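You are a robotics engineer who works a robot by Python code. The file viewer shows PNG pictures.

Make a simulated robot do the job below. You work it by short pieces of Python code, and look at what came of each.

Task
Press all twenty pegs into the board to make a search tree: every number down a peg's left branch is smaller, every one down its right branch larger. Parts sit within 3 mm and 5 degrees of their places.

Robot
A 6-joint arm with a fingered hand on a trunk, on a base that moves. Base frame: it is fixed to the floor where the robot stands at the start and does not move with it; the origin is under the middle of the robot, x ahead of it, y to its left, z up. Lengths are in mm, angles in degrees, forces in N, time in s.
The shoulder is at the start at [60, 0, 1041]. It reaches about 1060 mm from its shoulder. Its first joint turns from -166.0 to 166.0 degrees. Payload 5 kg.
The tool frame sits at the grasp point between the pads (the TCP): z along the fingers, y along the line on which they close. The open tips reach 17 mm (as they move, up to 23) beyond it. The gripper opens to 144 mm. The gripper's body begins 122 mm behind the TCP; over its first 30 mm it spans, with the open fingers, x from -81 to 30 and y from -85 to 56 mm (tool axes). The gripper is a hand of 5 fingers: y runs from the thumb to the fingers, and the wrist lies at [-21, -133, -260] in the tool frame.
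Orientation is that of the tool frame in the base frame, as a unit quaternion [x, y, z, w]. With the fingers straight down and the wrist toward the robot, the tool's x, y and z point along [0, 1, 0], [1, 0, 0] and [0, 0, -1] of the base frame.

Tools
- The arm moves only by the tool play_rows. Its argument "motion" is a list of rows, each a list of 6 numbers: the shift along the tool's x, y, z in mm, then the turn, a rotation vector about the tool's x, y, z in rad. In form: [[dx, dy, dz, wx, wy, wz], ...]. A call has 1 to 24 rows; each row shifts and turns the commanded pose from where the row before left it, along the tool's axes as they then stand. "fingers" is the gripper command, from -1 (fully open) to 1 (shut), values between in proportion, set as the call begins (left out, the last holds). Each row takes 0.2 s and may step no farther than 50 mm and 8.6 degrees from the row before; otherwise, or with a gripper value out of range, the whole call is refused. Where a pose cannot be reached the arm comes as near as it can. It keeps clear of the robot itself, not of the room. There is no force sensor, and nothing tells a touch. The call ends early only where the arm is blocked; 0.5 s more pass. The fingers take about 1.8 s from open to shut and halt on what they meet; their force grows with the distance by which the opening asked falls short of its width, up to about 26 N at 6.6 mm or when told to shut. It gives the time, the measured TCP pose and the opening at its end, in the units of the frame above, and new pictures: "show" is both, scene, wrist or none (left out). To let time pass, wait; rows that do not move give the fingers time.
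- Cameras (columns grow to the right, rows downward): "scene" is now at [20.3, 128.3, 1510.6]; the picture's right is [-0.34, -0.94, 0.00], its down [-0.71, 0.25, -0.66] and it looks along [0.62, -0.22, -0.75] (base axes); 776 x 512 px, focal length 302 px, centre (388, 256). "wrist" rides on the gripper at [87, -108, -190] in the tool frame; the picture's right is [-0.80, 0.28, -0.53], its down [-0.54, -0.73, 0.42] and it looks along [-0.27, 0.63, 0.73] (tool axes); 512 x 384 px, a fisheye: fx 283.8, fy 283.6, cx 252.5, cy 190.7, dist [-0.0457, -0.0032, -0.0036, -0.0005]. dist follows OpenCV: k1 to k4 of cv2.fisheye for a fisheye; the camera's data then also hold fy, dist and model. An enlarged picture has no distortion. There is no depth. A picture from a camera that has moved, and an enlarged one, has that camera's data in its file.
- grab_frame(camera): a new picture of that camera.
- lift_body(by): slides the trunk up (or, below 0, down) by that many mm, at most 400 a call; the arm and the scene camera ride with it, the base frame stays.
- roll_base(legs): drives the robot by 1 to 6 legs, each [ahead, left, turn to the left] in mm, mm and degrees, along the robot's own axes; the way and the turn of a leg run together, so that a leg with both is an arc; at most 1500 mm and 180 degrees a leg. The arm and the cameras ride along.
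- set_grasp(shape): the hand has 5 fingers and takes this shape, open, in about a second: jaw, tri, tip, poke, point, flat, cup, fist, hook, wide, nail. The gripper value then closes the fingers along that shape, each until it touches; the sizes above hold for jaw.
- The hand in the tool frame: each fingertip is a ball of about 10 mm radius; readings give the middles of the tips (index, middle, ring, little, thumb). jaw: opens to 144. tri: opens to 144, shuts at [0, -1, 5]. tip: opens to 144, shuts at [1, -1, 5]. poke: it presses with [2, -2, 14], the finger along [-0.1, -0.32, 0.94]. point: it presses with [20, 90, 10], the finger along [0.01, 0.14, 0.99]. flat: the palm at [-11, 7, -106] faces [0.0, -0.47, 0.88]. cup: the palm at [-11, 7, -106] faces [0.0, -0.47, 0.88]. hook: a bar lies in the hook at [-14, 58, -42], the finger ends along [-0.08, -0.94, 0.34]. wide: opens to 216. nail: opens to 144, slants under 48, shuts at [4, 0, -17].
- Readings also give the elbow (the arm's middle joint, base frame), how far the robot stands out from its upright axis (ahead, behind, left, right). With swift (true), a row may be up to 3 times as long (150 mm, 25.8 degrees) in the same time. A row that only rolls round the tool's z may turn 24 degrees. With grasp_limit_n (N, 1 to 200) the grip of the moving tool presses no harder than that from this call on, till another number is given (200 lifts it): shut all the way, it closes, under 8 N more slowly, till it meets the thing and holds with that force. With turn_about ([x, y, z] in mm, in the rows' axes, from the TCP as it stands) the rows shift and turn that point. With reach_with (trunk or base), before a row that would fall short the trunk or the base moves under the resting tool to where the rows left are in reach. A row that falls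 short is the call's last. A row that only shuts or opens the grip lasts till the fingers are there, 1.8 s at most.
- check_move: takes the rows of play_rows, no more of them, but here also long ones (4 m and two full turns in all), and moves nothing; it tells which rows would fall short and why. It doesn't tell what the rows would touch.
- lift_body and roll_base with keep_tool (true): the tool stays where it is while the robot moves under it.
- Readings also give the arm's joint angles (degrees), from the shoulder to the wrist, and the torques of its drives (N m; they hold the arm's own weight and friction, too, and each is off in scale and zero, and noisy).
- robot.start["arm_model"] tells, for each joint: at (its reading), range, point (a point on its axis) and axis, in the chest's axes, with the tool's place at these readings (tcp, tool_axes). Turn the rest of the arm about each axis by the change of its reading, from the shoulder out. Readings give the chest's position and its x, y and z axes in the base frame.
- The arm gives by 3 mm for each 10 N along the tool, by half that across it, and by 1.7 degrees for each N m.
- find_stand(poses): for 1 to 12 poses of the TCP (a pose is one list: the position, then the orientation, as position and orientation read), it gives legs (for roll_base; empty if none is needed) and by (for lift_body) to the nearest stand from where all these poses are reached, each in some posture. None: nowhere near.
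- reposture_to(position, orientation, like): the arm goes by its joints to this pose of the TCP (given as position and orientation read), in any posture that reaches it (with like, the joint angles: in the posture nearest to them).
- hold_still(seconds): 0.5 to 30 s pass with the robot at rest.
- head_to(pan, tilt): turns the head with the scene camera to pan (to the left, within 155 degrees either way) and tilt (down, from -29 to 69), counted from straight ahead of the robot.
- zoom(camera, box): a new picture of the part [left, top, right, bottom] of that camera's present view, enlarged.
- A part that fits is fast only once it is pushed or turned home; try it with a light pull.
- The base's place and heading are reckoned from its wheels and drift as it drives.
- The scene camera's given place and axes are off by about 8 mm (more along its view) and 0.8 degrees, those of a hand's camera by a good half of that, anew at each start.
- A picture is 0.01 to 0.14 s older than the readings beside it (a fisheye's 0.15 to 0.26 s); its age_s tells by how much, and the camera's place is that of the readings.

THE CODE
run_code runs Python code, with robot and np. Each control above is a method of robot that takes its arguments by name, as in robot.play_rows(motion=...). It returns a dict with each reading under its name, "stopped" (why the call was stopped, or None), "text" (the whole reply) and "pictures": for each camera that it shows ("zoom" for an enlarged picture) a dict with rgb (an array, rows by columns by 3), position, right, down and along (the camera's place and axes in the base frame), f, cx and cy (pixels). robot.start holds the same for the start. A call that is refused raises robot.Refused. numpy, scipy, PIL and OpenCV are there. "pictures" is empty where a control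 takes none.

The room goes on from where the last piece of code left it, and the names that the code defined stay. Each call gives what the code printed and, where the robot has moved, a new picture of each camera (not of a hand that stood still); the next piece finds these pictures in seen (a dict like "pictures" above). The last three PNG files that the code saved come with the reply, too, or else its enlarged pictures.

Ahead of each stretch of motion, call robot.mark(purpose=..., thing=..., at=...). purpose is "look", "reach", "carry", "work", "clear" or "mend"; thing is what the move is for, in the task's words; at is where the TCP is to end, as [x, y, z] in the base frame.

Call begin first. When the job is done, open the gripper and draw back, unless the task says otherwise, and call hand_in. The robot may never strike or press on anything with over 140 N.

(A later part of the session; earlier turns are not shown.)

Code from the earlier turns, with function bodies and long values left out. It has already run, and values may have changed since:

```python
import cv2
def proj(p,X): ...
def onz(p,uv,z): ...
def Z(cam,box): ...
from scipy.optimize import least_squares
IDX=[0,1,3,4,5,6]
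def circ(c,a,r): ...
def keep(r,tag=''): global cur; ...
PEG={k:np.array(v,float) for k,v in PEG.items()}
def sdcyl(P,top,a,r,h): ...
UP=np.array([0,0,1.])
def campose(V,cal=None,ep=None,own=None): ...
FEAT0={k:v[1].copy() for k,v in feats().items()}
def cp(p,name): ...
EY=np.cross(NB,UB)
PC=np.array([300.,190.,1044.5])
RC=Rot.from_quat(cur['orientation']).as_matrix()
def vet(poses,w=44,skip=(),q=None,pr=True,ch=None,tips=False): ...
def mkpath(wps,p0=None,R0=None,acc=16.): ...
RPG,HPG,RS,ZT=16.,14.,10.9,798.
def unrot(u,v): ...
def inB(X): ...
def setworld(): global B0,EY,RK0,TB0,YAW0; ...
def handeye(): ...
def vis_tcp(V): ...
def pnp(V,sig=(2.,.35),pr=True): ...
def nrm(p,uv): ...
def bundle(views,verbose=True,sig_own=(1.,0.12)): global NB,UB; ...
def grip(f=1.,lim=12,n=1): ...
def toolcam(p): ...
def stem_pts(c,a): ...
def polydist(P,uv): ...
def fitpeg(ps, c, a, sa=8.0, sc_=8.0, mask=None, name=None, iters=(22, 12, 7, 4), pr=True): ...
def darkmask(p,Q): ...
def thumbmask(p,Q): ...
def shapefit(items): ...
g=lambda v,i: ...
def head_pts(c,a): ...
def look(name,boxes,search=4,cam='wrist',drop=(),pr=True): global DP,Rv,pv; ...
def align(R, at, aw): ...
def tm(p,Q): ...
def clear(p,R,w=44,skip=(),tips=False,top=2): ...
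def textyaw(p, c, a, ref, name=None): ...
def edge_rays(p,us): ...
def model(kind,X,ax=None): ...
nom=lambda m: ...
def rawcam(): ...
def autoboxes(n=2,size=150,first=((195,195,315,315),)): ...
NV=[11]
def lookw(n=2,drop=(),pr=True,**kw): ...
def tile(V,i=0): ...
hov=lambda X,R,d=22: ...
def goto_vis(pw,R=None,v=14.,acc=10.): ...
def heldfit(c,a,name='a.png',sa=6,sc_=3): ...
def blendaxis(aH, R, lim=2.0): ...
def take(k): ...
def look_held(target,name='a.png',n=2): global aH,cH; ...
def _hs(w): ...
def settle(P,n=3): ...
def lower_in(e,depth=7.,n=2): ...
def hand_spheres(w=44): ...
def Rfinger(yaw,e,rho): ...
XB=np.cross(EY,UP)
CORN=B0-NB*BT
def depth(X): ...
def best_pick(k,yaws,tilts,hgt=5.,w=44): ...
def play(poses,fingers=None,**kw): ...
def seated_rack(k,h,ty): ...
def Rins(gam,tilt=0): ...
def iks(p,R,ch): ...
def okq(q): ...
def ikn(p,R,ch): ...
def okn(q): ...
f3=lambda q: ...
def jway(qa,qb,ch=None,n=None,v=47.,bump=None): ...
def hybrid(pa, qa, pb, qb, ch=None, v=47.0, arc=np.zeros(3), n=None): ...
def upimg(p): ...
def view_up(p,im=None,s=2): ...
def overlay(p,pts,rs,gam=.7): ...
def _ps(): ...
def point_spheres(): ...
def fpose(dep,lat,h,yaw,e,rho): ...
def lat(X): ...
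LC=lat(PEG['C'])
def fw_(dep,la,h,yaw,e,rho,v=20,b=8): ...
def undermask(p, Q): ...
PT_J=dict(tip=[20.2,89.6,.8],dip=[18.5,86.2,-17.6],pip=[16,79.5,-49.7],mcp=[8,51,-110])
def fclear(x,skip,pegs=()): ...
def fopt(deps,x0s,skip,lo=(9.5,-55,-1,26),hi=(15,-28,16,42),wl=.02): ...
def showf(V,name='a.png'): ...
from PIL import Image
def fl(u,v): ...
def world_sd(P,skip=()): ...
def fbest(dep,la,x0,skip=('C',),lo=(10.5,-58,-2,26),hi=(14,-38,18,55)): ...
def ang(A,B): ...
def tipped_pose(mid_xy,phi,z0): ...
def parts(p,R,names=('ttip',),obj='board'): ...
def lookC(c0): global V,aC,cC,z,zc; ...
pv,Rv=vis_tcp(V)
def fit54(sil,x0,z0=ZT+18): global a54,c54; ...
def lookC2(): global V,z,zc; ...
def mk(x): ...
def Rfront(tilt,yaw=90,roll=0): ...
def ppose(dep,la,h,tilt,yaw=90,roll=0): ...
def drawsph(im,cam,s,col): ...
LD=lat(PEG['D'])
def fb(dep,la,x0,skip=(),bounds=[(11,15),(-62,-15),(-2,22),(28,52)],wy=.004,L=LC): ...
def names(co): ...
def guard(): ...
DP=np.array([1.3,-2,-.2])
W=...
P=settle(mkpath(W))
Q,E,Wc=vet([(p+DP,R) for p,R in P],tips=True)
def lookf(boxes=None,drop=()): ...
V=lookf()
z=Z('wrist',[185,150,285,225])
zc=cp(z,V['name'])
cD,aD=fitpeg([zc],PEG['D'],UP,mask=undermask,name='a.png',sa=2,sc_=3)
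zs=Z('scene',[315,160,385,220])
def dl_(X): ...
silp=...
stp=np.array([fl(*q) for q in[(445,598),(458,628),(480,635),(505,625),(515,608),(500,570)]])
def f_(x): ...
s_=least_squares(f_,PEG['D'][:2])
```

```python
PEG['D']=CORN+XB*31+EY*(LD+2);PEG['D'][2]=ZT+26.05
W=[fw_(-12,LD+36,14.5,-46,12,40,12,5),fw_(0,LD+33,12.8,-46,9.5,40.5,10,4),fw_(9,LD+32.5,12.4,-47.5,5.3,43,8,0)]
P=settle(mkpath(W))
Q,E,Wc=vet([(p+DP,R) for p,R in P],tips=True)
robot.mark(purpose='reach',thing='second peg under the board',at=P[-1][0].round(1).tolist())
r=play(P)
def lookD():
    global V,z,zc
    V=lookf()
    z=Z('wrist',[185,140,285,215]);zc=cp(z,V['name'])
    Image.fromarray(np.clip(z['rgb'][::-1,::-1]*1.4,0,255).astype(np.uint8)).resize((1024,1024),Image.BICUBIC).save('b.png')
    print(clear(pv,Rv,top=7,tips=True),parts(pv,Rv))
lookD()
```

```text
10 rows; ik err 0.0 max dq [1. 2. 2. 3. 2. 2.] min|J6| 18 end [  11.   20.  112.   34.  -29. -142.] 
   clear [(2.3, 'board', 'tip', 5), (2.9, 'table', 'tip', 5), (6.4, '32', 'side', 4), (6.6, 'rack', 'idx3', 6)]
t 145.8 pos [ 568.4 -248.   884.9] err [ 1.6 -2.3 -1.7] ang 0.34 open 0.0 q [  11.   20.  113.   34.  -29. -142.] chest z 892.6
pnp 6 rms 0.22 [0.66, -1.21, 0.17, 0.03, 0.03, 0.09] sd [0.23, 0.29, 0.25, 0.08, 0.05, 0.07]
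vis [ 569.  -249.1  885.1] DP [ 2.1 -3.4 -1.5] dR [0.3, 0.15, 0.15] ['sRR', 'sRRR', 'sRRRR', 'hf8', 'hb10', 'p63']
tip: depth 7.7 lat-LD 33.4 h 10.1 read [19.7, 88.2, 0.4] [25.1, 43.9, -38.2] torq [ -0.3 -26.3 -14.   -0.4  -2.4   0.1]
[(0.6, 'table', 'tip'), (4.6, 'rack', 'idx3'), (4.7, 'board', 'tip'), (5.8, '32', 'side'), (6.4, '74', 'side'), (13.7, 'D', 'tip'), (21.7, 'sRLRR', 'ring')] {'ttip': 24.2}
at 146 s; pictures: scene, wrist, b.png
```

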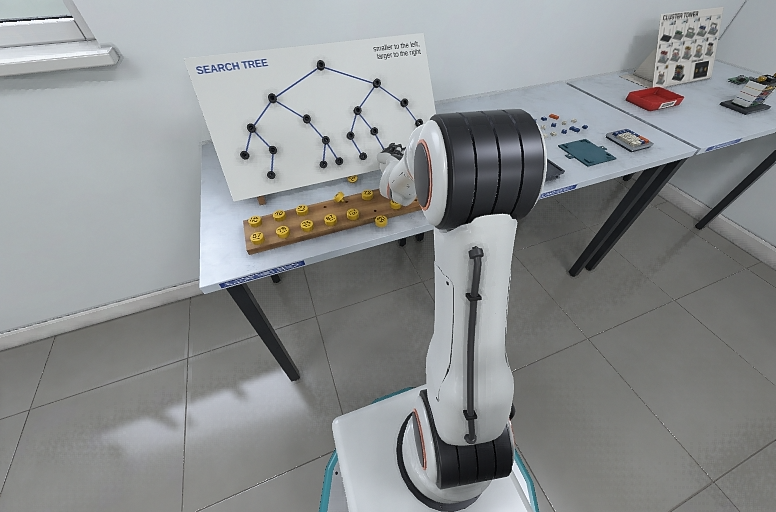

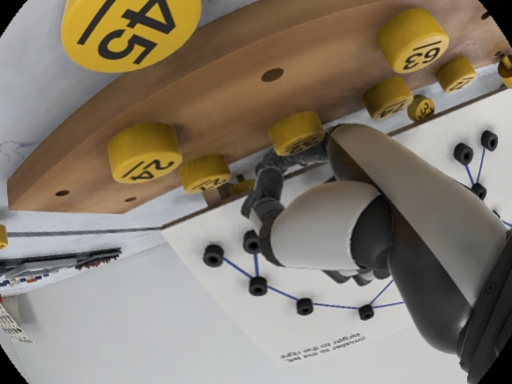

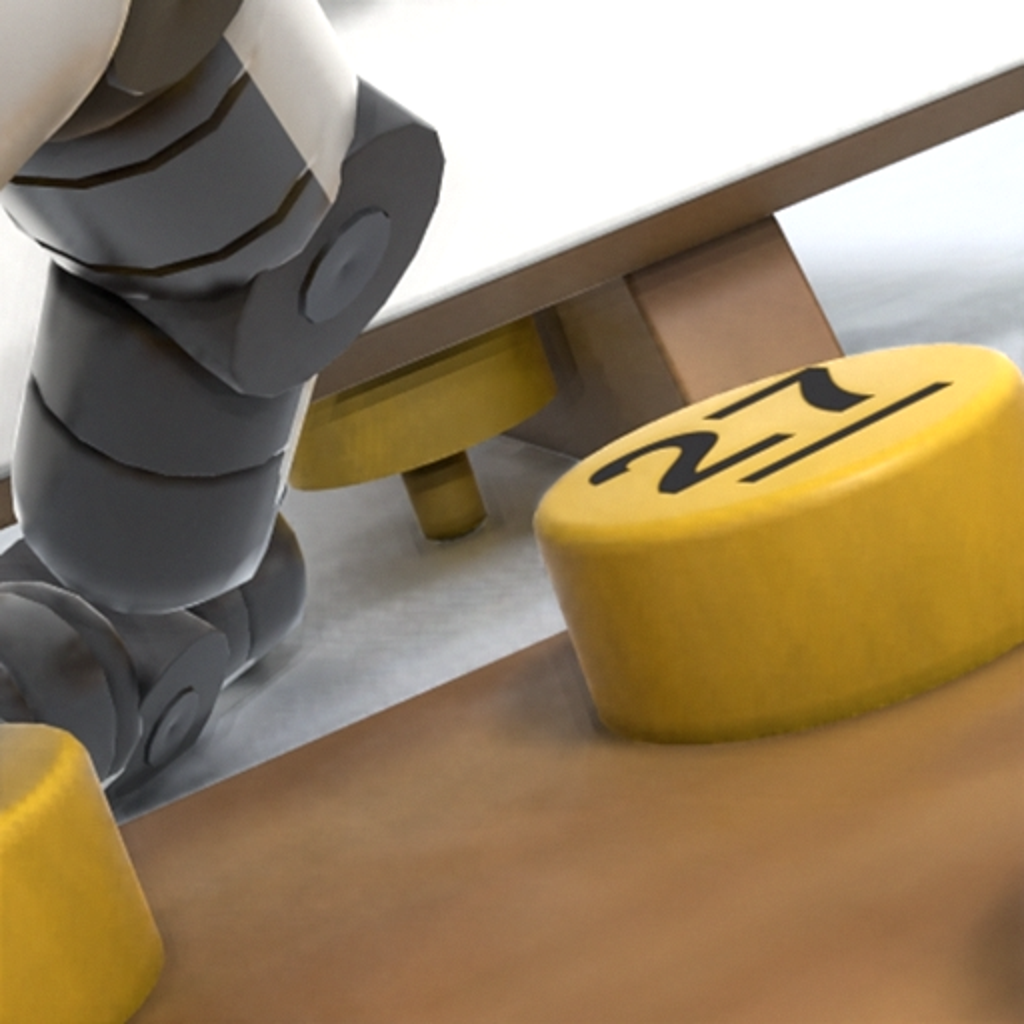

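```python
DP=np.array([2.1,-3.4,-1.1])
W=[fw_(16,LD+32,12.3,-47.5,2.7,45.5,8,4),fw_(25,LD+31.5,12.9,-46.5,1.2,45,8,4),fw_(33.3,LD+30,13.3,-47,0.3,41,6,0)]
P=settle(mkpath(W))
Q,E,Wc=vet([(p+DP,R) for p,R in P],tips=True);print(clear(P[-1][0]+DP,P[-1][1],top=8,tips=True))
if Wc[0][0]>0:
    robot.mark(purpose='reach',thing='second peg under the board',at=P[-1][0].round(1).tolist())
    r=play(P);lookD()
```

```text
11 rows; ik err 0.0 max dq [0. 1. 0. 2. 2. 3.] min|J6| 29 end [  11.   24.  111.   31.  -38. -135.] 
   clear [(0.6, 'board', 'ttip', 7), (1.6, 'table', 'tip', 0), (2.6, 'D', 'tip', 7), (2.8, 'rack', 'side', 5)]
[(0.6, 'board', 'ttip'), (2.6, 'D', 'tip'), (3.3, 'table', 'idx2'), (3.4, 'rack', 'side'), (4.7, '45', 'cam'), (5.0, 'sRLRR', 'ring'), (6.4, '32', 'side'), (6.6, '74', 'side')]
t 148.1 pos [ 588.7 -247.6  884.2] err [ 2.5 -2.3 -2. ] ang 0.39 open 136.5 q [  10.   24.  111.   30.  -38. -134.] chest z 892.6
pnp 4 rms 0.19 [1.69, -1.31, -1.23, 0.07, 0.05, 0.14] sd [1.01, 0.4, 0.65, 0.15, 0.14, 0.14]
vis [ 587.6 -247.8  884.3] DP [ 1.4 -2.5 -1.9] dR [0.26, 0.08, 0.48] ['sRR', 'sRRR', 'sRRRL', 'hf8']
tip: depth 32.4 lat-LD 31.7 h 12.5 read [19.7, 88.2, 0.4] [25.1, 43.9, -38.2] torq [ -0.9 -26.9 -14.2  -0.5  -2.4   0.1]
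[(1.8, 'board', 'ttip'), (2.3, 'rack', 'side'), (2.7, 'table', 'idx2'), (4.2, 'D', 'tip'), (4.5, '45', 'cam'), (5.2, 'sRLRR', 'ring'), (5.7, '32', 'side')] {'ttip': 1.8}
at 148 s; pictures: scene, wrist, b.png
```

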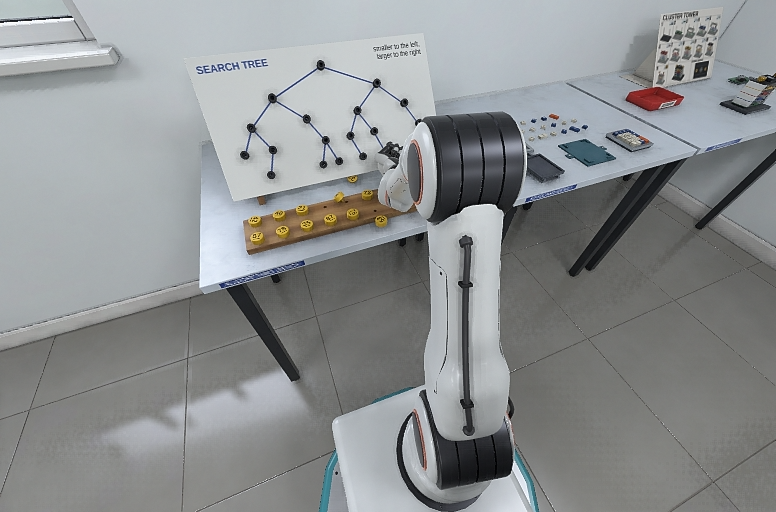

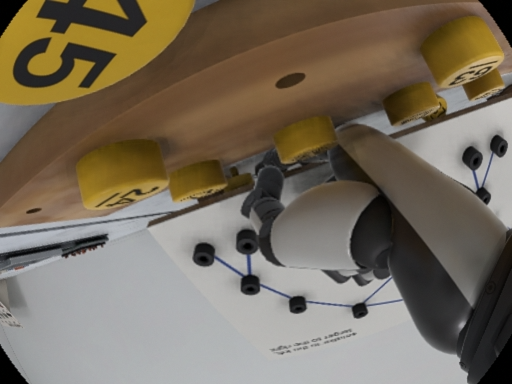

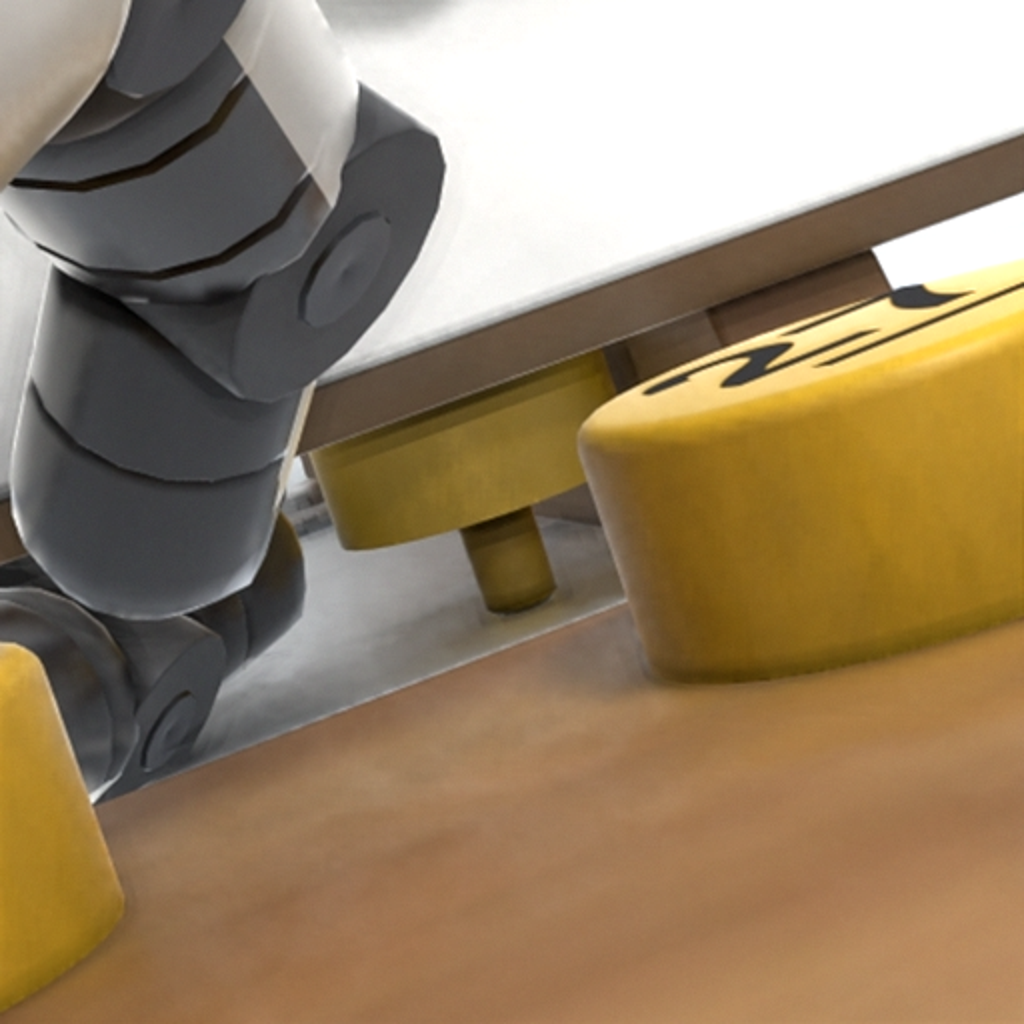

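```python
BX=[[185,225,385,325],[420,110,512,215],[255,55,345,175],[20,125,235,225]]
V=lookf(BX)
W=[fw_(33.5,LD+28.5,13.9,-49,0.3,40.8,4,1),fw_(33.5,LD+23.7,13.9,-50,0.3,40.8,3,.5),fw_(26,LD+23.6,13.5,-50,0.8,43,4,3),fw_(17.5,LD+22.9,13.2,-50,1.5,44.5,4,0)]
P=settle(mkpath(W))
Q,E,Wc=vet([(p+DP,R) for p,R in P],tips=True,skip=['D']);print(clear(P[-1][0]+DP,P[-1][1],top=8,tips=True))
print([parts(p+DP,R,('cam',),'45')['cam'] for p,R in P],[parts(p+DP,R,('side',),'32')['side'] for p,R in P])
```

```text
pnp 10 rms 1.62 [2.43, -1.06, -1.63, -0.01, -0.03, 0.04] sd [0.09, 0.17, 0.14, 0.02, 0.03, 0.03]
vis [ 588.2 -247.9  884.3] DP [ 2.  -2.6 -1.9] dR [0.18, 0.0, 0.38] ['sRR', 'sRRR', 'sRRRL', 'sRRRR', 'sR', 'sLRRL', 'sLRRR', 'hf8', 'hb10', 'hf10']
tip: depth 33.1 lat-LD 31.3 h 12.6 read [19.7, 88.2, 0.4] [25.1, 43.9, -38.2] torq [ -0.9 -26.9 -14.2  -0.5  -2.4   0.1]
14 rows; ik err 0.0 max dq [0. 0. 0. 2. 1. 2.] min|J6| 36 end [  10.   22.  111.   41.  -36. -147.] 
   clear [(-0.2, 'board', 'ttip', 4), (2.9, 'table', 'idx2', 0), (3.4, 'rack', 'side', 9), (3.9, 'sRLRR', 'ring', 4)]
[(-0.6, 'D', 'tip'), (1.9, 'board', 'idx2'), (3.7, 'table', 'tip'), (3.8, 'rack', 'side'), (6.0, '74', 'side'), (6.4, '32', 'side'), (14.3, 'sRLRR', 'ring'), (24.2, '45', 'cam')]
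[5.1, 6.1, 7.1, 7.2, 7.1, 9.6, 12.2, 14.8, 17.8, 21.0, 24.2, 24.2, 24.2, 24.2] [7.0, 8.0, 8.9, 8.7, 8.4, 8.1, 8.0, 8.0, 7.6, 6.9, 6.4, 6.4, 6.4, 6.4]
at 148 s; pictures: 358_zoom.png, 359_zoom.png, 360_zoom.png
```

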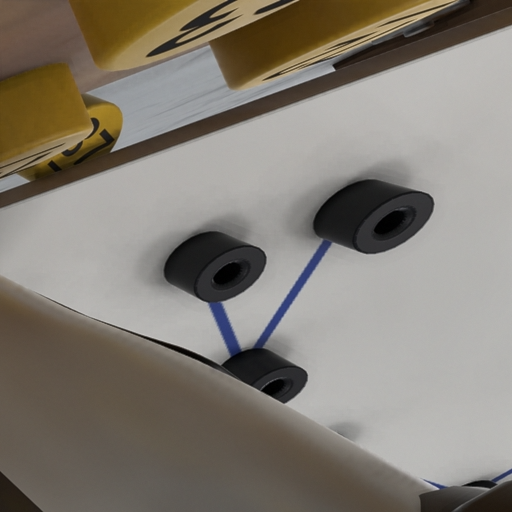

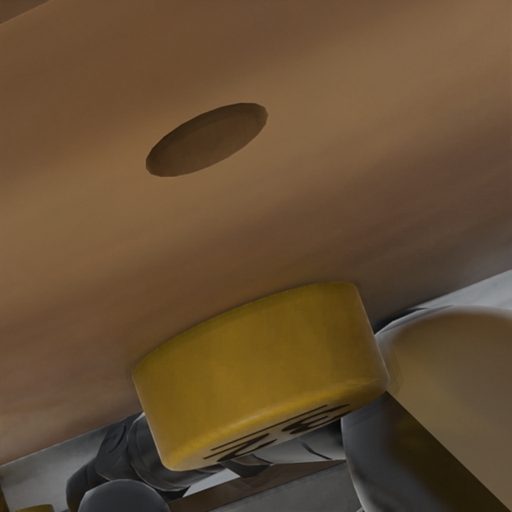

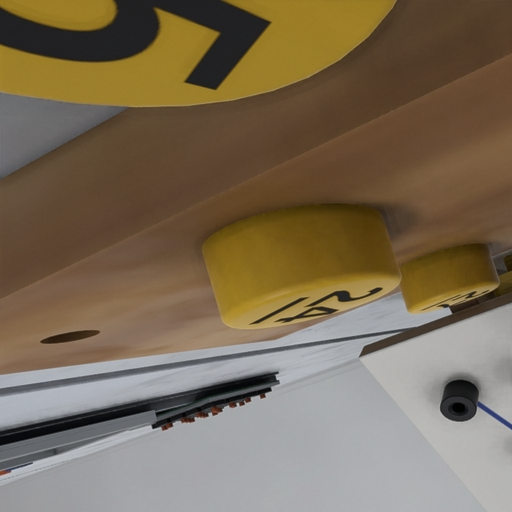

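```python
def pnp(V,sig=(2.,.35),pr=True):
    while True:
        ks=[k for k in V['meas'] if k in FEAT0];X=np.array([FEAT0[k] for k in ks]).reshape(-1,3);n=np.array([V['meas'][k]['n'] for k in ks]).reshape(-1,2);s=np.array([.3 if k[0]=='p' else .15 for k in ks])
        def e_(o):
            p,R=campose(V,own=o);c=(X-p)@R;return (c[:,:2]-n*c[:,2:])/s[:,None]
        def f(o):
            e=e_(o);return np.r_[(e/(1+(e/3)**2)**.25).ravel(),o[:3]/sig[0],o[3:]/sig[1]]
        r=least_squares(f,np.zeros(6));e=np.linalg.norm(e_(r.x),axis=1)
        if len(ks)>4 and e.max()>3.5:
            if pr:print('drop',ks[np.argmax(e)],round(e.max(),1))
            del V['meas'][ks[np.argmax(e)]]
        else:break
    V['own']=r.x;V['cov']=np.linalg.inv(r.jac.T@r.jac)
    if pr:print('pnp',len(ks),'rms %.2f'%np.sqrt(np.mean(r.fun[:-6]**2)),r.x.round(2).tolist(),'sd',np.sqrt(np.diag(V['cov'])).round(2).tolist())
pnp(V);pv,Rv=vis_tcp(V);DP=pv-PC;print(DP,dl_(pv+Rv@PT_J['tip']))
W=[fw_(33.5,LD+28.5,13.9,-49,0.3,40.8,4,1),fw_(33.5,LD+23.7,13.9,-50,0.3,40.8,3,.5),fw_(26,LD+23.6,13.5,-50,0.8,43,4,3),fw_(17.5,LD+22.9,13.2,-50,1.5,44.5,4,0)]
P=settle(mkpath(W))
robot.mark(purpose='work',thing='second peg under the board',at=P[-1][0].round(1).tolist())
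r=play(P)
def lookD(c0=None):
    global V,z,zc,cD,aD
    V=lookf(BX)
    z=Z('wrist',[185,140,285,215]);zc=cp(z,V['name'])
    Image.fromarray(np.clip(z['rgb'][::-1,::-1]*1.4,0,255).astype(np.uint8)).resize((1024,1024),Image.BICUBIC).save('b.png')
    print(clear(pv,Rv,top=7,tips=True,skip=['D']),parts(pv,Rv))
lookD()
```

```text
drop hb10 13.5
pnp 9 rms 0.18 [2.49, -1.01, -1.73, 0.0, -0.05, 0.04] sd [0.09, 0.17, 0.14, 0.02, 0.03, 0.03]
[ 2.1 -2.6 -1.9] [33.2 31.4 12.6]
t 151.0 pos [ 575.7 -250.4  890. ] err [ 1.8 -1.2 -0.5] ang 0.35 open 136.5 q [   9.   22.  111.   40.  -36. -146.] chest z 892.6
pnp 11 rms 0.22 [1.0, -1.14, 0.6, 0.13, -0.08, 0.05] sd [0.09, 0.17, 0.14, 0.02, 0.03, 0.03]
vis [ 576.  -252.5  889.1] DP [ 2.2 -3.3 -1.4] dR [0.44, -0.18, 0.35] ['sRR', 'sRRR', 'sRRRR', 'sR', 'sLRR', 'sLRRL', 'sLRRR', 'hf8', 'hb10', 'hf10', 'p24']
tip: depth 17.7 lat-LD 23.0 h 14.0 read [20.3, 88.1, 0.4] [25.1, 43.9, -38.2] torq [  0.6 -28.3 -14.8  -0.4  -3.   -0.1]
[(1.0, 'board', 'idx2'), (4.5, 'table', 'tip'), (4.9, 'rack', 'side'), (6.3, '32', 'side'), (7.2, '74', 'side'), (15.1, 'sRLRR', 'ring'), (24.0, '45', 'cam')] {'ttip': 14.3}
at 151 s; pictures: scene, wrist, b.png
```

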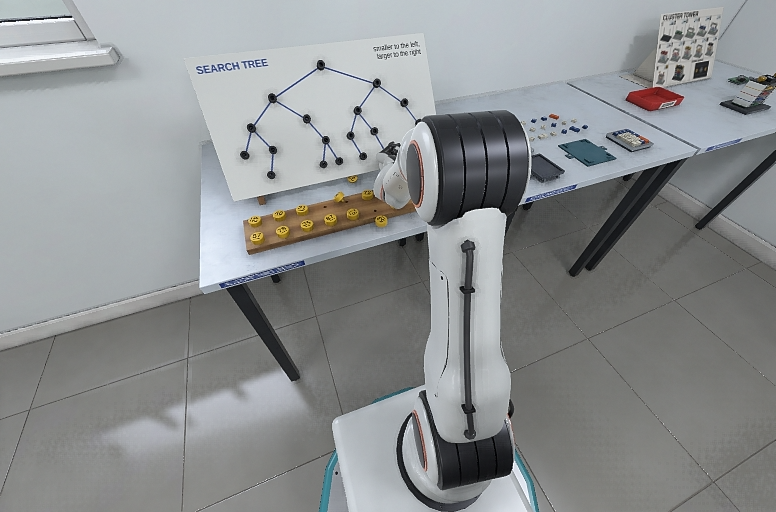

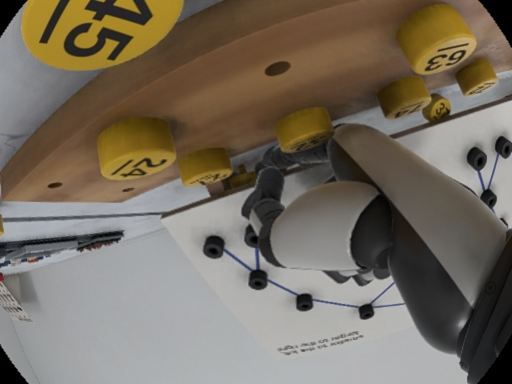

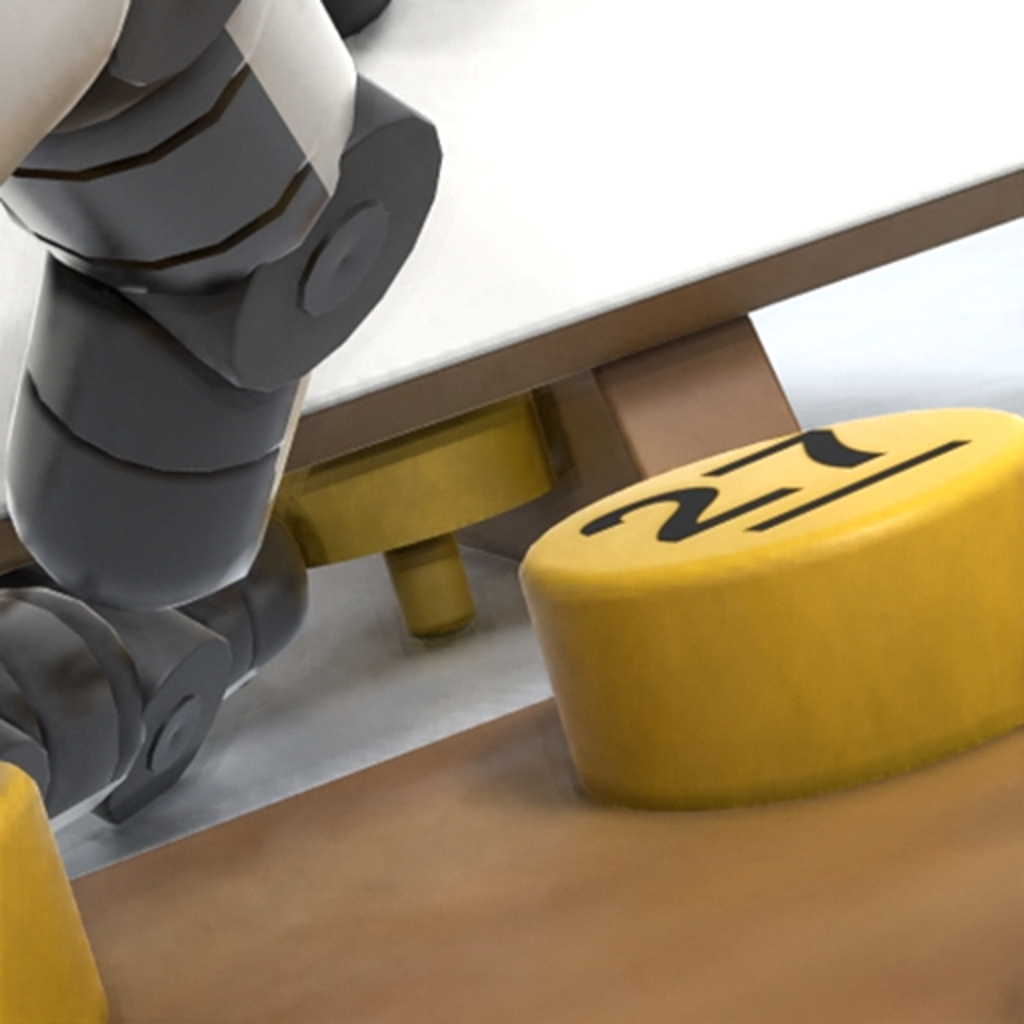

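```python
def fitD(sil,stem,c0,ground=5.):
    silp=np.array([fl(*q) for q in sil]);stp=np.array([fl(*q) for q in stem]).reshape(-1,2)
    def mk(x):
        a=UP-XB*np.radians(x[3])-EY*np.radians(x[4]);return np.array(x[:3]),a/np.linalg.norm(a)
    def f_(x):
        c,a=mk(x);return np.r_[polydist(silp,proj(zc,head_pts(c,a))),polydist(stp,proj(zc,stem_pts(c,a))) if len(stp) else [],(stem_pts(c,a)[:,2].min()-ZT)*ground,x[3:]/8]
    s=least_squares(f_,[*c0,0,0]);c,a=mk(s.x);print('face',dl_(c),'foot',dl_(c-26*a),'tilt fwd/right',s.x[3:].round(1),s.fun.round(1),'sd',np.sqrt(np.diag(np.linalg.inv(s.jac.T@s.jac))).round(1)*.7);return c,a
cD,aD=fitD([(529,397),(545,450),(555,485),(510,510),(455,532),(385,551),(320,566)],[(387,560),(410,630),(440,638),(473,618),(458,550)],PEG['D']+[-8,-2,0])
print('wall top',dl_(onz(zc,fl(593,370),CORN[2])),'base',dl_(onz(zc,fl(470,546),ZT)),dl_(onz(zc,fl(515,560),ZT)))
```

```text
face [25.9 -0.9 26. ] foot [24.6 -0.6  0.1] tilt fwd/right [-2.8  0.6] [-0.6 -0.6  0.5  0.1  0.6 -0.6 -0.6 -0.9 -1.6  1.2 -1.  -1.1 -0.4 -0.3  0.1] sd [0.8 0.2 0.1 0.5 0.3]
wall top [ -2.7 -15.   25.6] base [ 61.8 -17.1   0. ] [ 45.4 -16.9   0. ]
at 151 s; pictures: none, as the robot has not moved
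```

```python
DP=np.array([2.1,-3.0,-1.5])
W=[fw_(17.7,LD+28,13.5,-49.5,1.3,44.5,4,2),fw_(26,LD+28.5,13.5,-49.5,0.6,43.5,8,3),fw_(33.8,LD+27,13.8,-50,0.2,40.8,6,1),fw_(33.8,LD+21.3,13.8,-50.5,0.2,40.8,3,.5),
   fw_(25,LD+22.4,13.3,-50.5,0.8,43,4,3),fw_(16.5,LD+22.6,13.0,-50.5,1.5,44.3,4,0)]
P=settle(mkpath(W))
Q,E,Wc=vet([(p+DP,R) for p,R in P],tips=True,skip=['D'])
robot.mark(purpose='work',thing='second peg under the board',at=P[-1][0].round(1).tolist())
r=play(P);lookD()
```

```text
15 rows; ik err 0.0 max dq [0. 1. 1. 1. 1. 2.] min|J6| 36 end [   9.   22.  111.   42.  -36. -147.] 
   clear [(-0.6, 'board', 'ttip', 5), (3.0, '74', 'side', 1), (3.1, 'rack', 'side', 1), (3.2, 'sRLRR', 'ring', 4)]
t 154.2 pos [ 574.3 -250.9  889.2] err [ 1.8 -2.1 -0.5] ang 0.34 open 0.0 q [   9.   22.  111.   42.  -36. -147.] chest z 892.5
pnp 11 rms 0.23 [1.19, -1.8, 0.79, 0.04, -0.1, 0.02] sd [0.08, 0.18, 0.14, 0.02, 0.03, 0.03]
vis [ 575.  -251.4  889. ] DP [ 2.5 -2.6 -0.7] dR [0.25, -0.1, 0.13] ['sRR', 'sRRR', 'sRRRR', 'sR', 'sLRR', 'sLRRL', 'sLRRR', 'hf8', 'hb10', 'hf10', 'p24']
tip: depth 17.0 lat-LD 23.4 h 14.0 read [19.1, 90.6, -0.2] [24.9, 42.6, -37.2] torq [  1.  -28.  -14.7  -0.5  -2.8   0. ]
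[(1.0, 'board', 'idx2'), (4.5, 'table', 'tip'), (4.7, 'rack', 'side'), (5.6, '74', 'side'), (7.7, '32', 'side'), (14.8, 'sRLRR', 'ring'), (25.0, '45', 'cam')] {'ttip': 14.9}
at 154 s; pictures: scene, wrist, b.png
```

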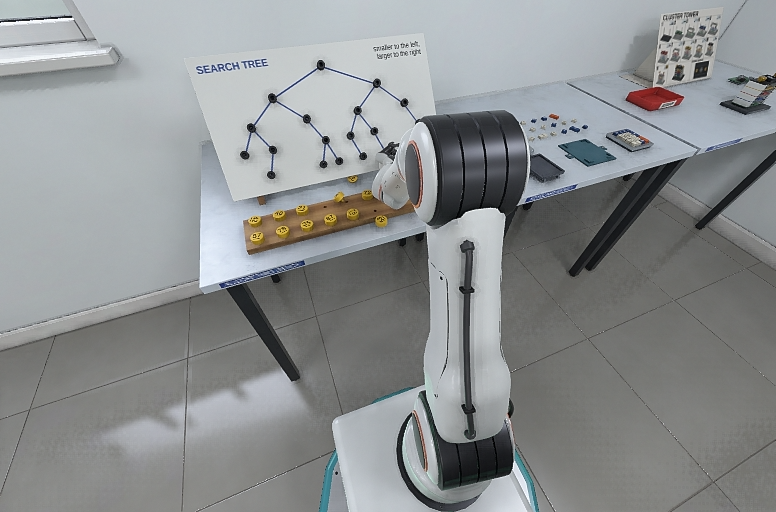

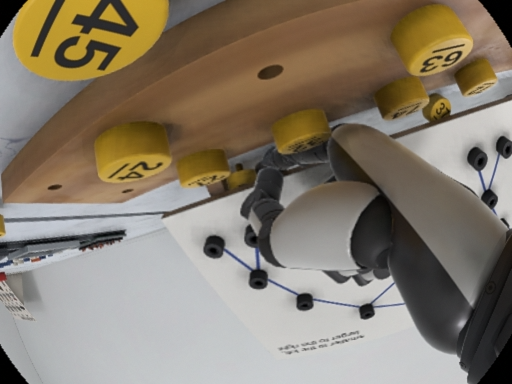

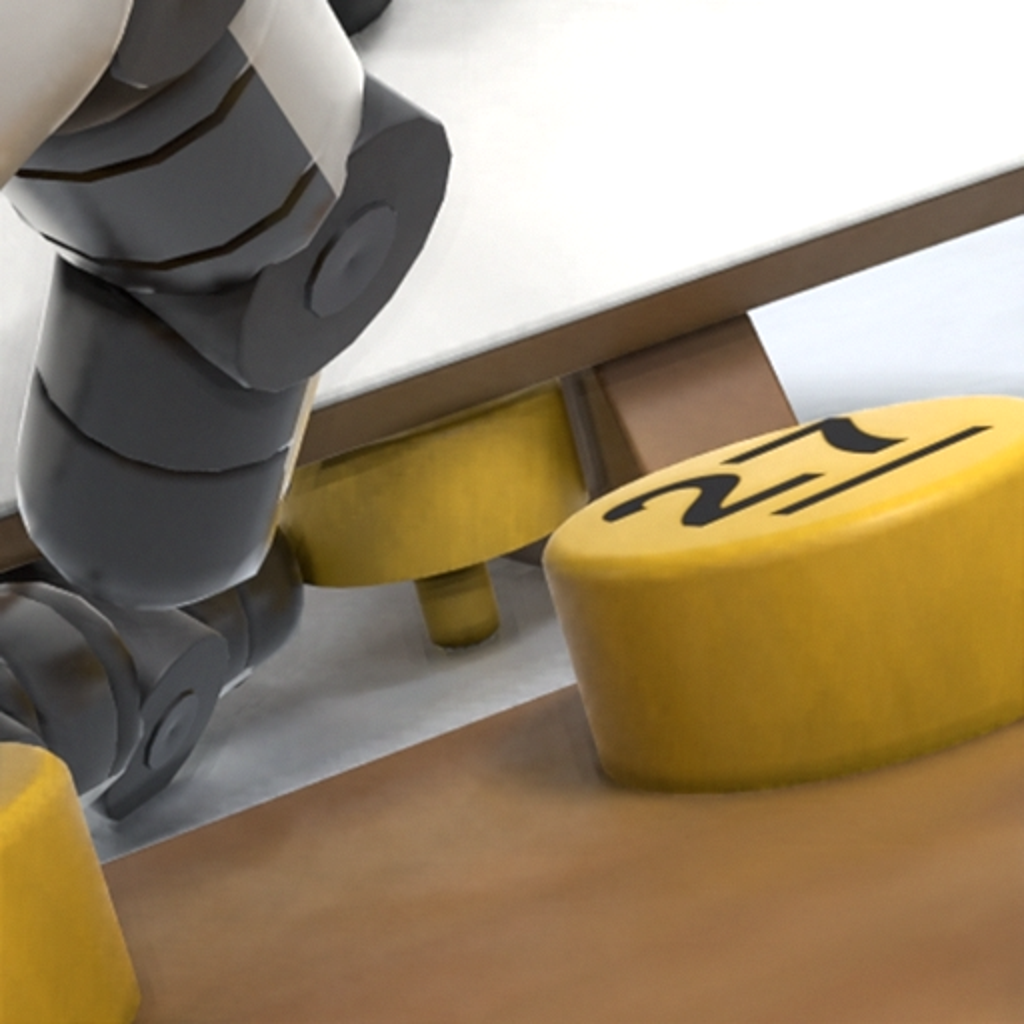

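```python
cD,aD=fitD([(560,383),(575,440),(588,492),(530,543),(487,561),(415,579),(350,587),(310,583)],[(418,590),(432,640),(460,648),(498,628),(490,575)],cD+[-8,0,0])
z3=Z('wrist',[220,158,266,198]);z3c=cp(z3,V['name'])
Image.fromarray(np.clip(z3['rgb'][::-1,::-1]*1.7,0,255).astype(np.uint8)).resize((1024,1024),Image.BICUBIC).save('b.png')
print(fitpeg([z3c],cD,aD,mask=undermask,name='a.png',sa=4,sc_=3,iters=(12,7,4)))
```

```text
face [13.9 -0.4 26.1] foot [16.4 -0.4  0.3] tilt fwd/right [5.4 0.1] [-0.2 -0.  -0.1 -0.   0.4 -0.2 -0.1 -0.2 -0.9 -0.4  0.7 -0.2 -0.8 -0.2  0.7  0. ] sd [0.6 0.2 0.1 0.4 0.3]
peg face [ 622.1 -255.5  826.2] mid [ 622.6 -255.4  819.2] axis [-0.076, -0.011, 0.997] n 11 rms 0.13 sd [2.87, 1.15, 0.76, 2.39, 1.29]
(array([ 622.1, -255.5,  826.2]), array([-0.1, -0. ,  1. ]))
at 154 s; pictures: b.png, a.png
```

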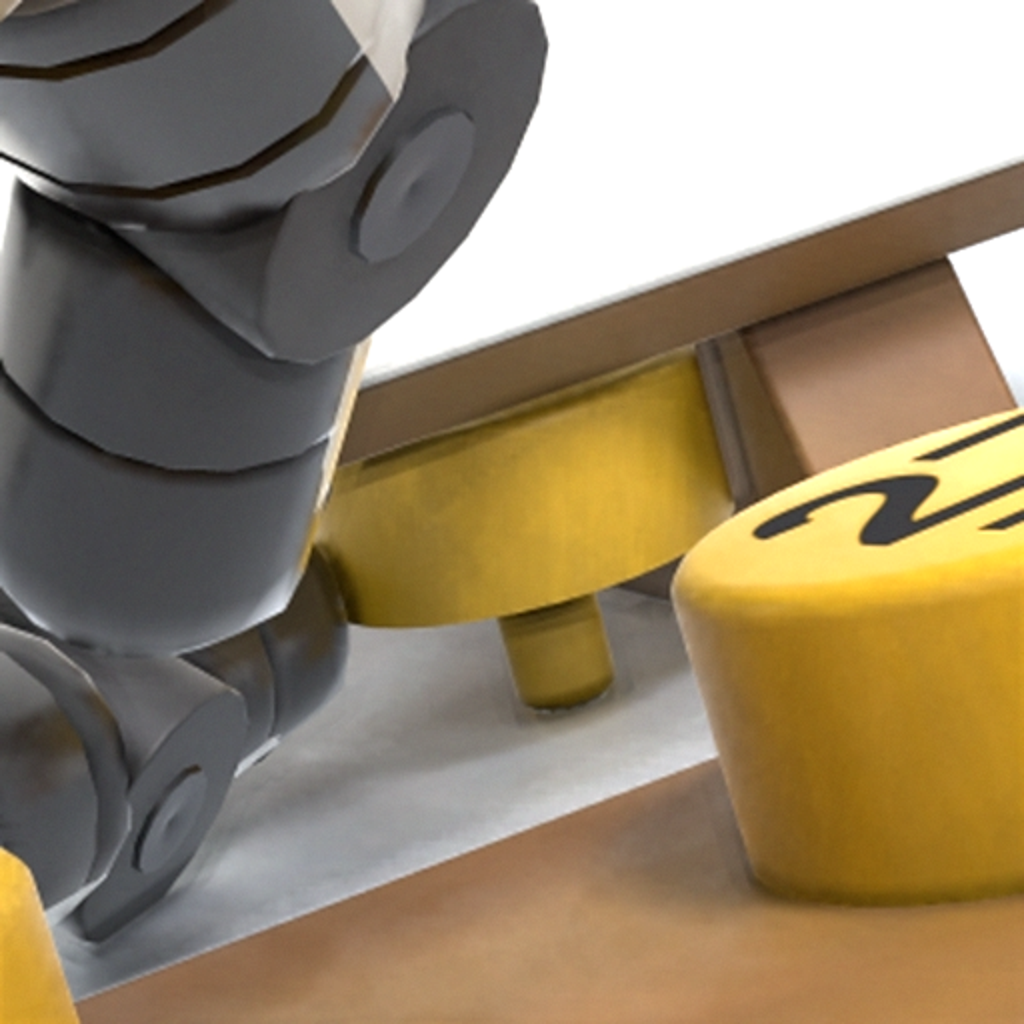

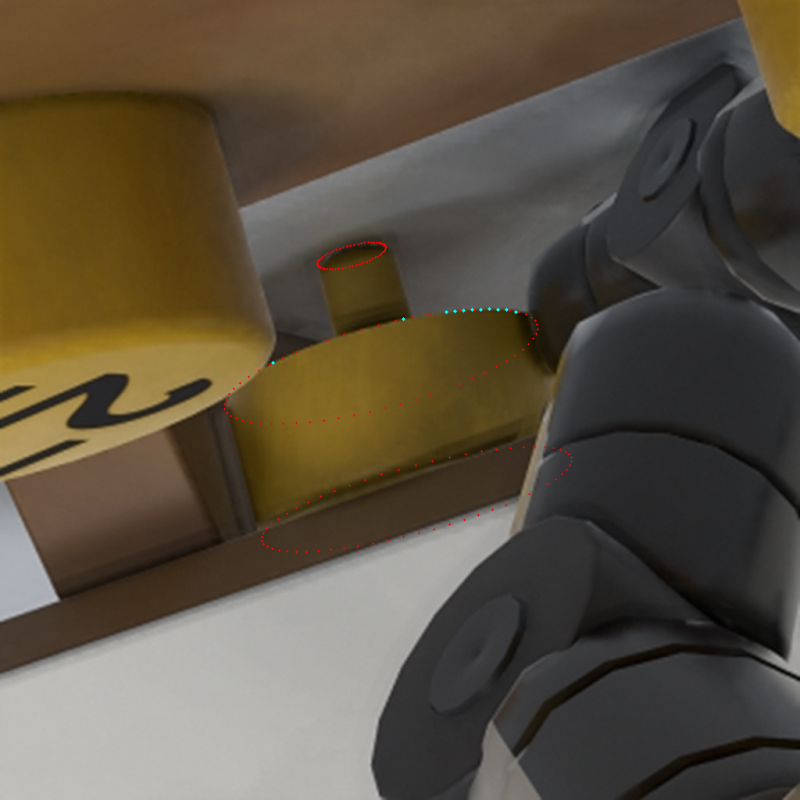

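```python
P=settle(mkpath([(PC-XB*5.5-EY*0.3,RC,2.5,0)]))
Q,E,Wc=vet([(p+DP,R) for p,R in P],tips=True,skip=['D'])
robot.mark(purpose='work',thing='second peg under the board',at=P[-1][0].round(1).tolist())
r=play(P);lookD()
```

```text
6 rows; ik err 0.0 max dq [0. 0. 0. 0. 0. 0.] min|J6| 36 end [   9.   22.  112.   42.  -37. -146.] 
   clear [(1.4, 'board', 'idx2', 0), (4.3, 'table', 'tip', 0), (4.4, 'rack', 'side', 0)]
t 155.8 pos [ 569.5 -249.3  890.5] err [2.5 0.  0.8] ang 0.27 open 0.0 q [   9.   21.  112.   42.  -36. -146.] chest z 892.6
pnp 10 rms 0.14 [0.09, -1.33, 0.26, -0.04, -0.09, 0.06] sd [0.09, 0.19, 0.14, 0.02, 0.03, 0.03]
vis [ 568.9 -251.1  888.8] DP [ 1.9 -1.8 -0.9] dR [0.3, -0.03, 0.17] ['sRR', 'sRRR', 'sRRRR', 'sR', 'sLRRL', 'sLRRR', 'hf8', 'hb10', 'hf10', 'p24']
tip: depth 10.9 lat-LD 24.0 h 13.7 read [19.5, 89.5, -0.9] [24.9, 42.6, -37.2] torq [  0.6 -27.8 -14.8  -0.5  -2.8  -0. ]
[(1.7, 'board', 'tip'), (4.2, 'rack', 'idx3'), (4.2, 'table', 'tip'), (4.4, '74', 'side'), (5.1, '32', 'side'), (19.5, 'sRLRR', 'ring'), (24.0, '27', 'thumb')] {'ttip': 21.0}
at 156 s; pictures: scene, wrist, b.png
```

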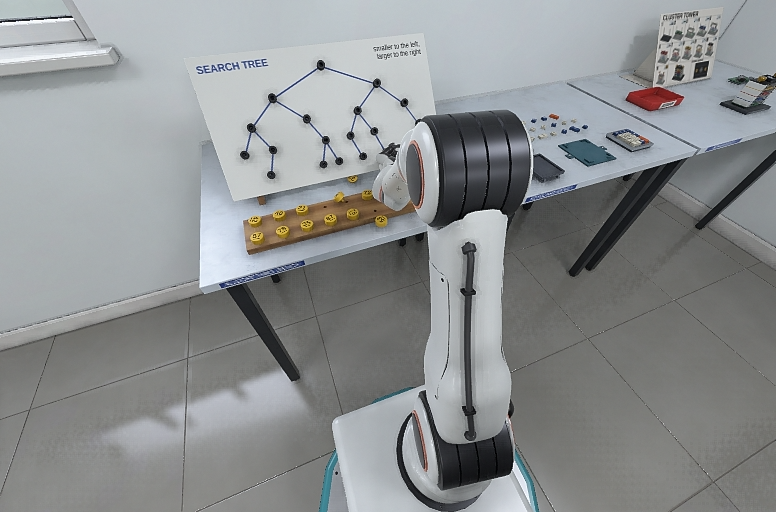

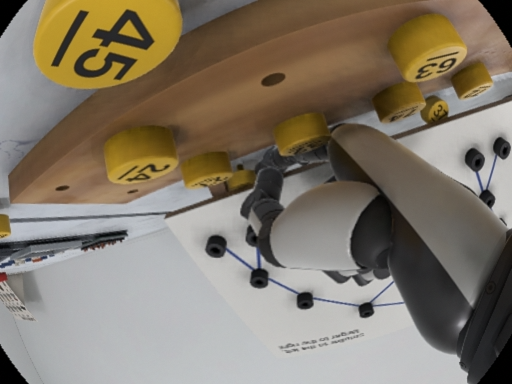

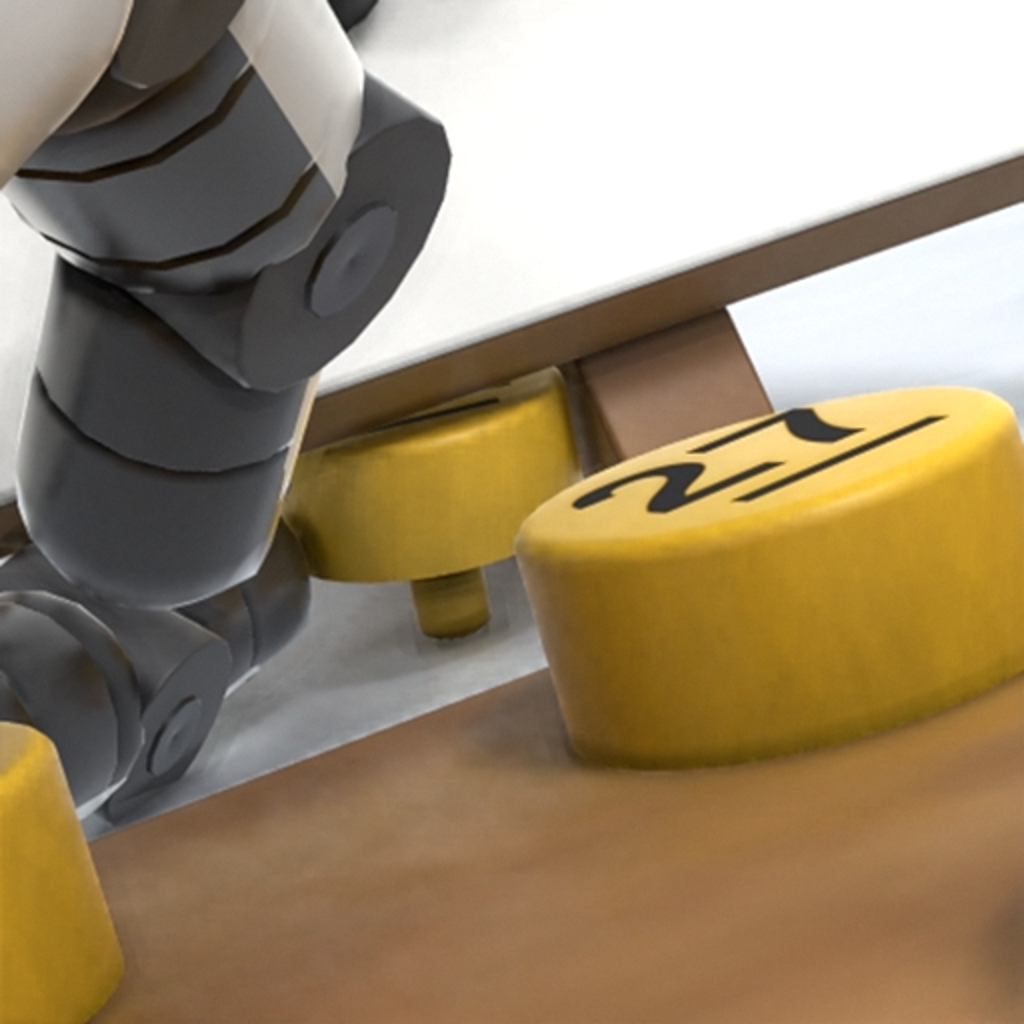

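```python
cD,aD=fitD([(563,380),(572,425),(580,470),(515,556),(480,567),(412,580),(360,582),(318,577)],[(414,592),(421,628),(450,637),(490,620),(483,578)],cD+[-3,0,0])
z3=Z('wrist',[220,158,266,198]);z3c=cp(z3,V['name'])
Image.fromarray(np.clip(z3['rgb'][::-1,::-1]*1.7,0,255).astype(np.uint8)).resize((1024,1024),Image.BICUBIC).save('b.png')
im=np.clip(z3['rgb']*1.7,0,255).astype(np.uint8);im=cv2.resize(im,None,fx=2,fy=2,interpolation=cv2.INTER_CUBIC)
for q in proj(z3c,np.vstack([circ(cD-.4*aD,aD,15.5),circ(cD-14*aD,aD,15.9),circ(cD-26*aD,aD,3.5)]))[::2]:cv2.circle(im,(int(2*q[0]),int(2*q[1])),1,(255,0,0),-1)
Image.fromarray(im[::-1,::-1]).save('a.png')
K_=np.array([CORN+EY*l for l in np.linspace(LD-30,LD+30,121)]);print('corner gap',sdcyl(K_,cD,aD,15.9,14).min())
```

```text
face [ 9.2 -0.9 26.1] foot [14.1 -0.1  0.5] tilt fwd/right [10.8  1.8] [-0.3 -0.1 -0.3  0.6  0.2 -0.2 -0.5 -0.  -1.1 -0.4 -0.2  0.7 -1.5 -0.3  1.4  0.2] sd [0.6 0.2 0.1 0.4 0.3]
corner gap 0.85666494791753
at 156 s; pictures: b.png, a.png
```

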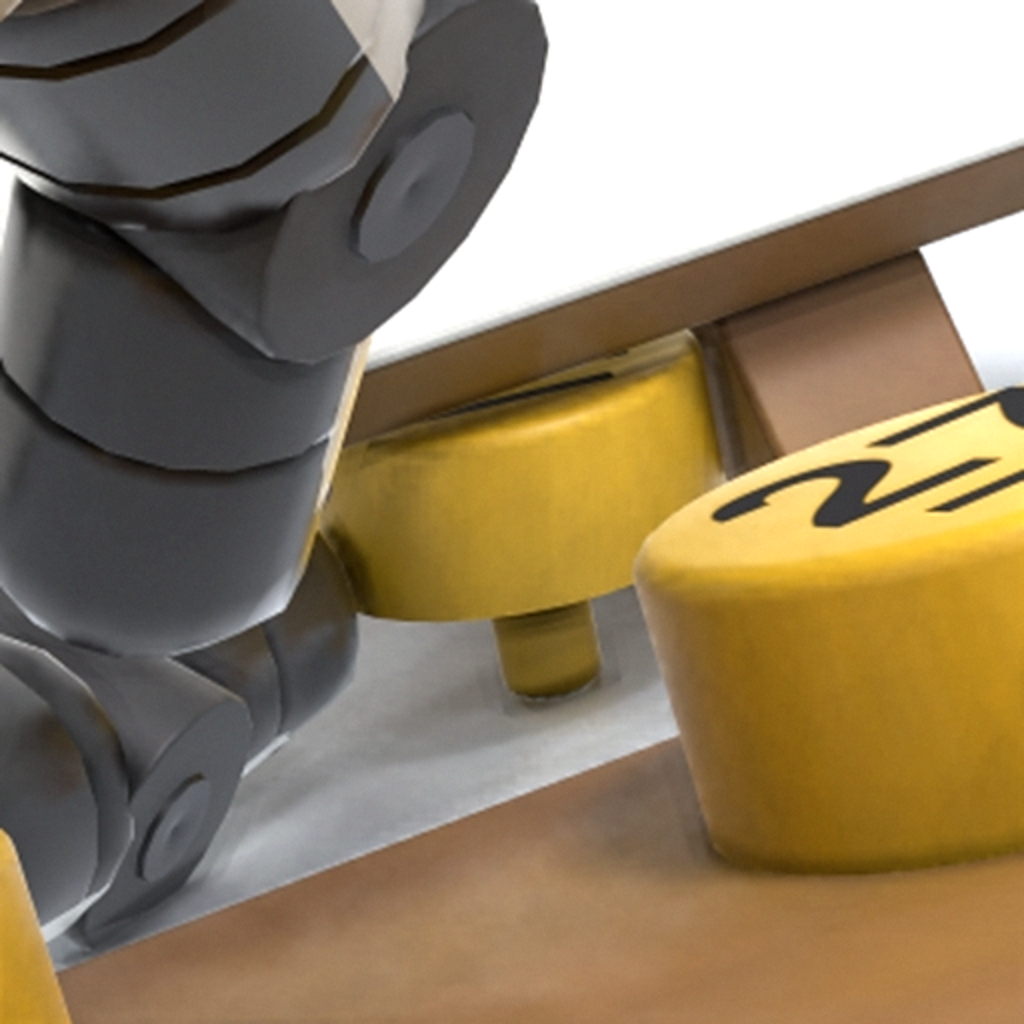

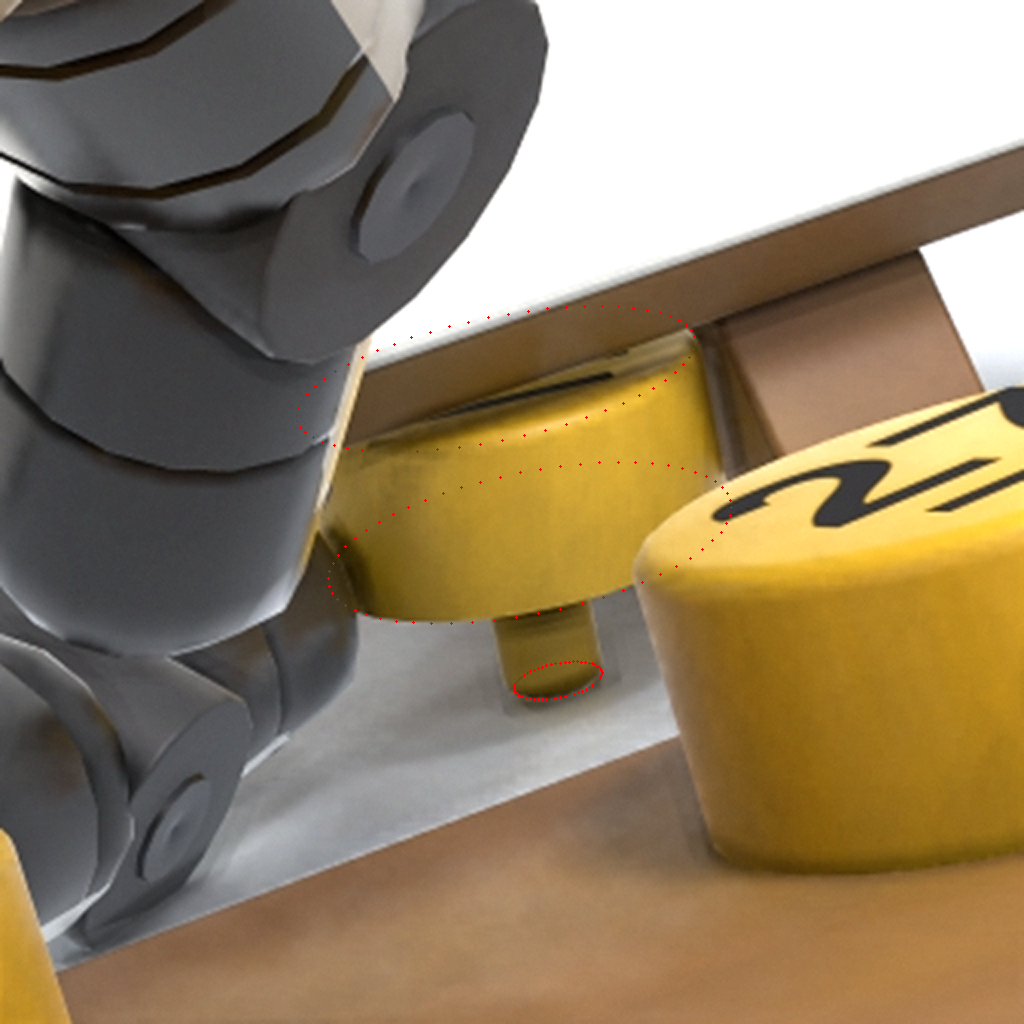

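```python
P=settle(mkpath([(PC+XB*3.8-UP*0.6-EY*.2,RC,2,0)]))
robot.mark(purpose='work',thing='second peg under the board',at=P[-1][0].round(1).tolist())
r=play(P);lookD()
```

```text
t 157.1 pos [ 571.3 -250.3  889.1] err [ 0.5 -0.9  0. ] ang 0.27 open 0.0 q [   9.   22.  112.   42.  -36. -147.] chest z 892.6
pnp 11 rms 0.28 [1.7, -1.53, 1.06, 0.12, -0.13, 0.05] sd [0.09, 0.18, 0.14, 0.02, 0.03, 0.03]
vis [ 571.9 -251.6  889. ] DP [ 1.1 -2.2 -0. ] dR [0.28, -0.05, 0.16] ['sRR', 'sRRR', 'sRRRR', 'sR', 'sLRR', 'sLRRL', 'sLRRR', 'hf8', 'hb10', 'hf10', 'p24']
tip: depth 13.9 lat-LD 23.4 h 14.0 read [18.9, 90.3, 0.3] [24.9, 42.6, -37.2] torq [  0.4 -27.9 -14.6  -0.6  -2.9   0. ]
[(1.2, 'board', 'idx2'), (4.5, 'table', 'tip'), (4.8, 'rack', 'side'), (5.3, '74', 'side'), (6.4, '32', 'side'), (17.3, 'sRLRR', 'ring'), (25.8, '27', 'thumb')] {'ttip': 18.0}
at 157 s; pictures: scene, wrist, b.png
```

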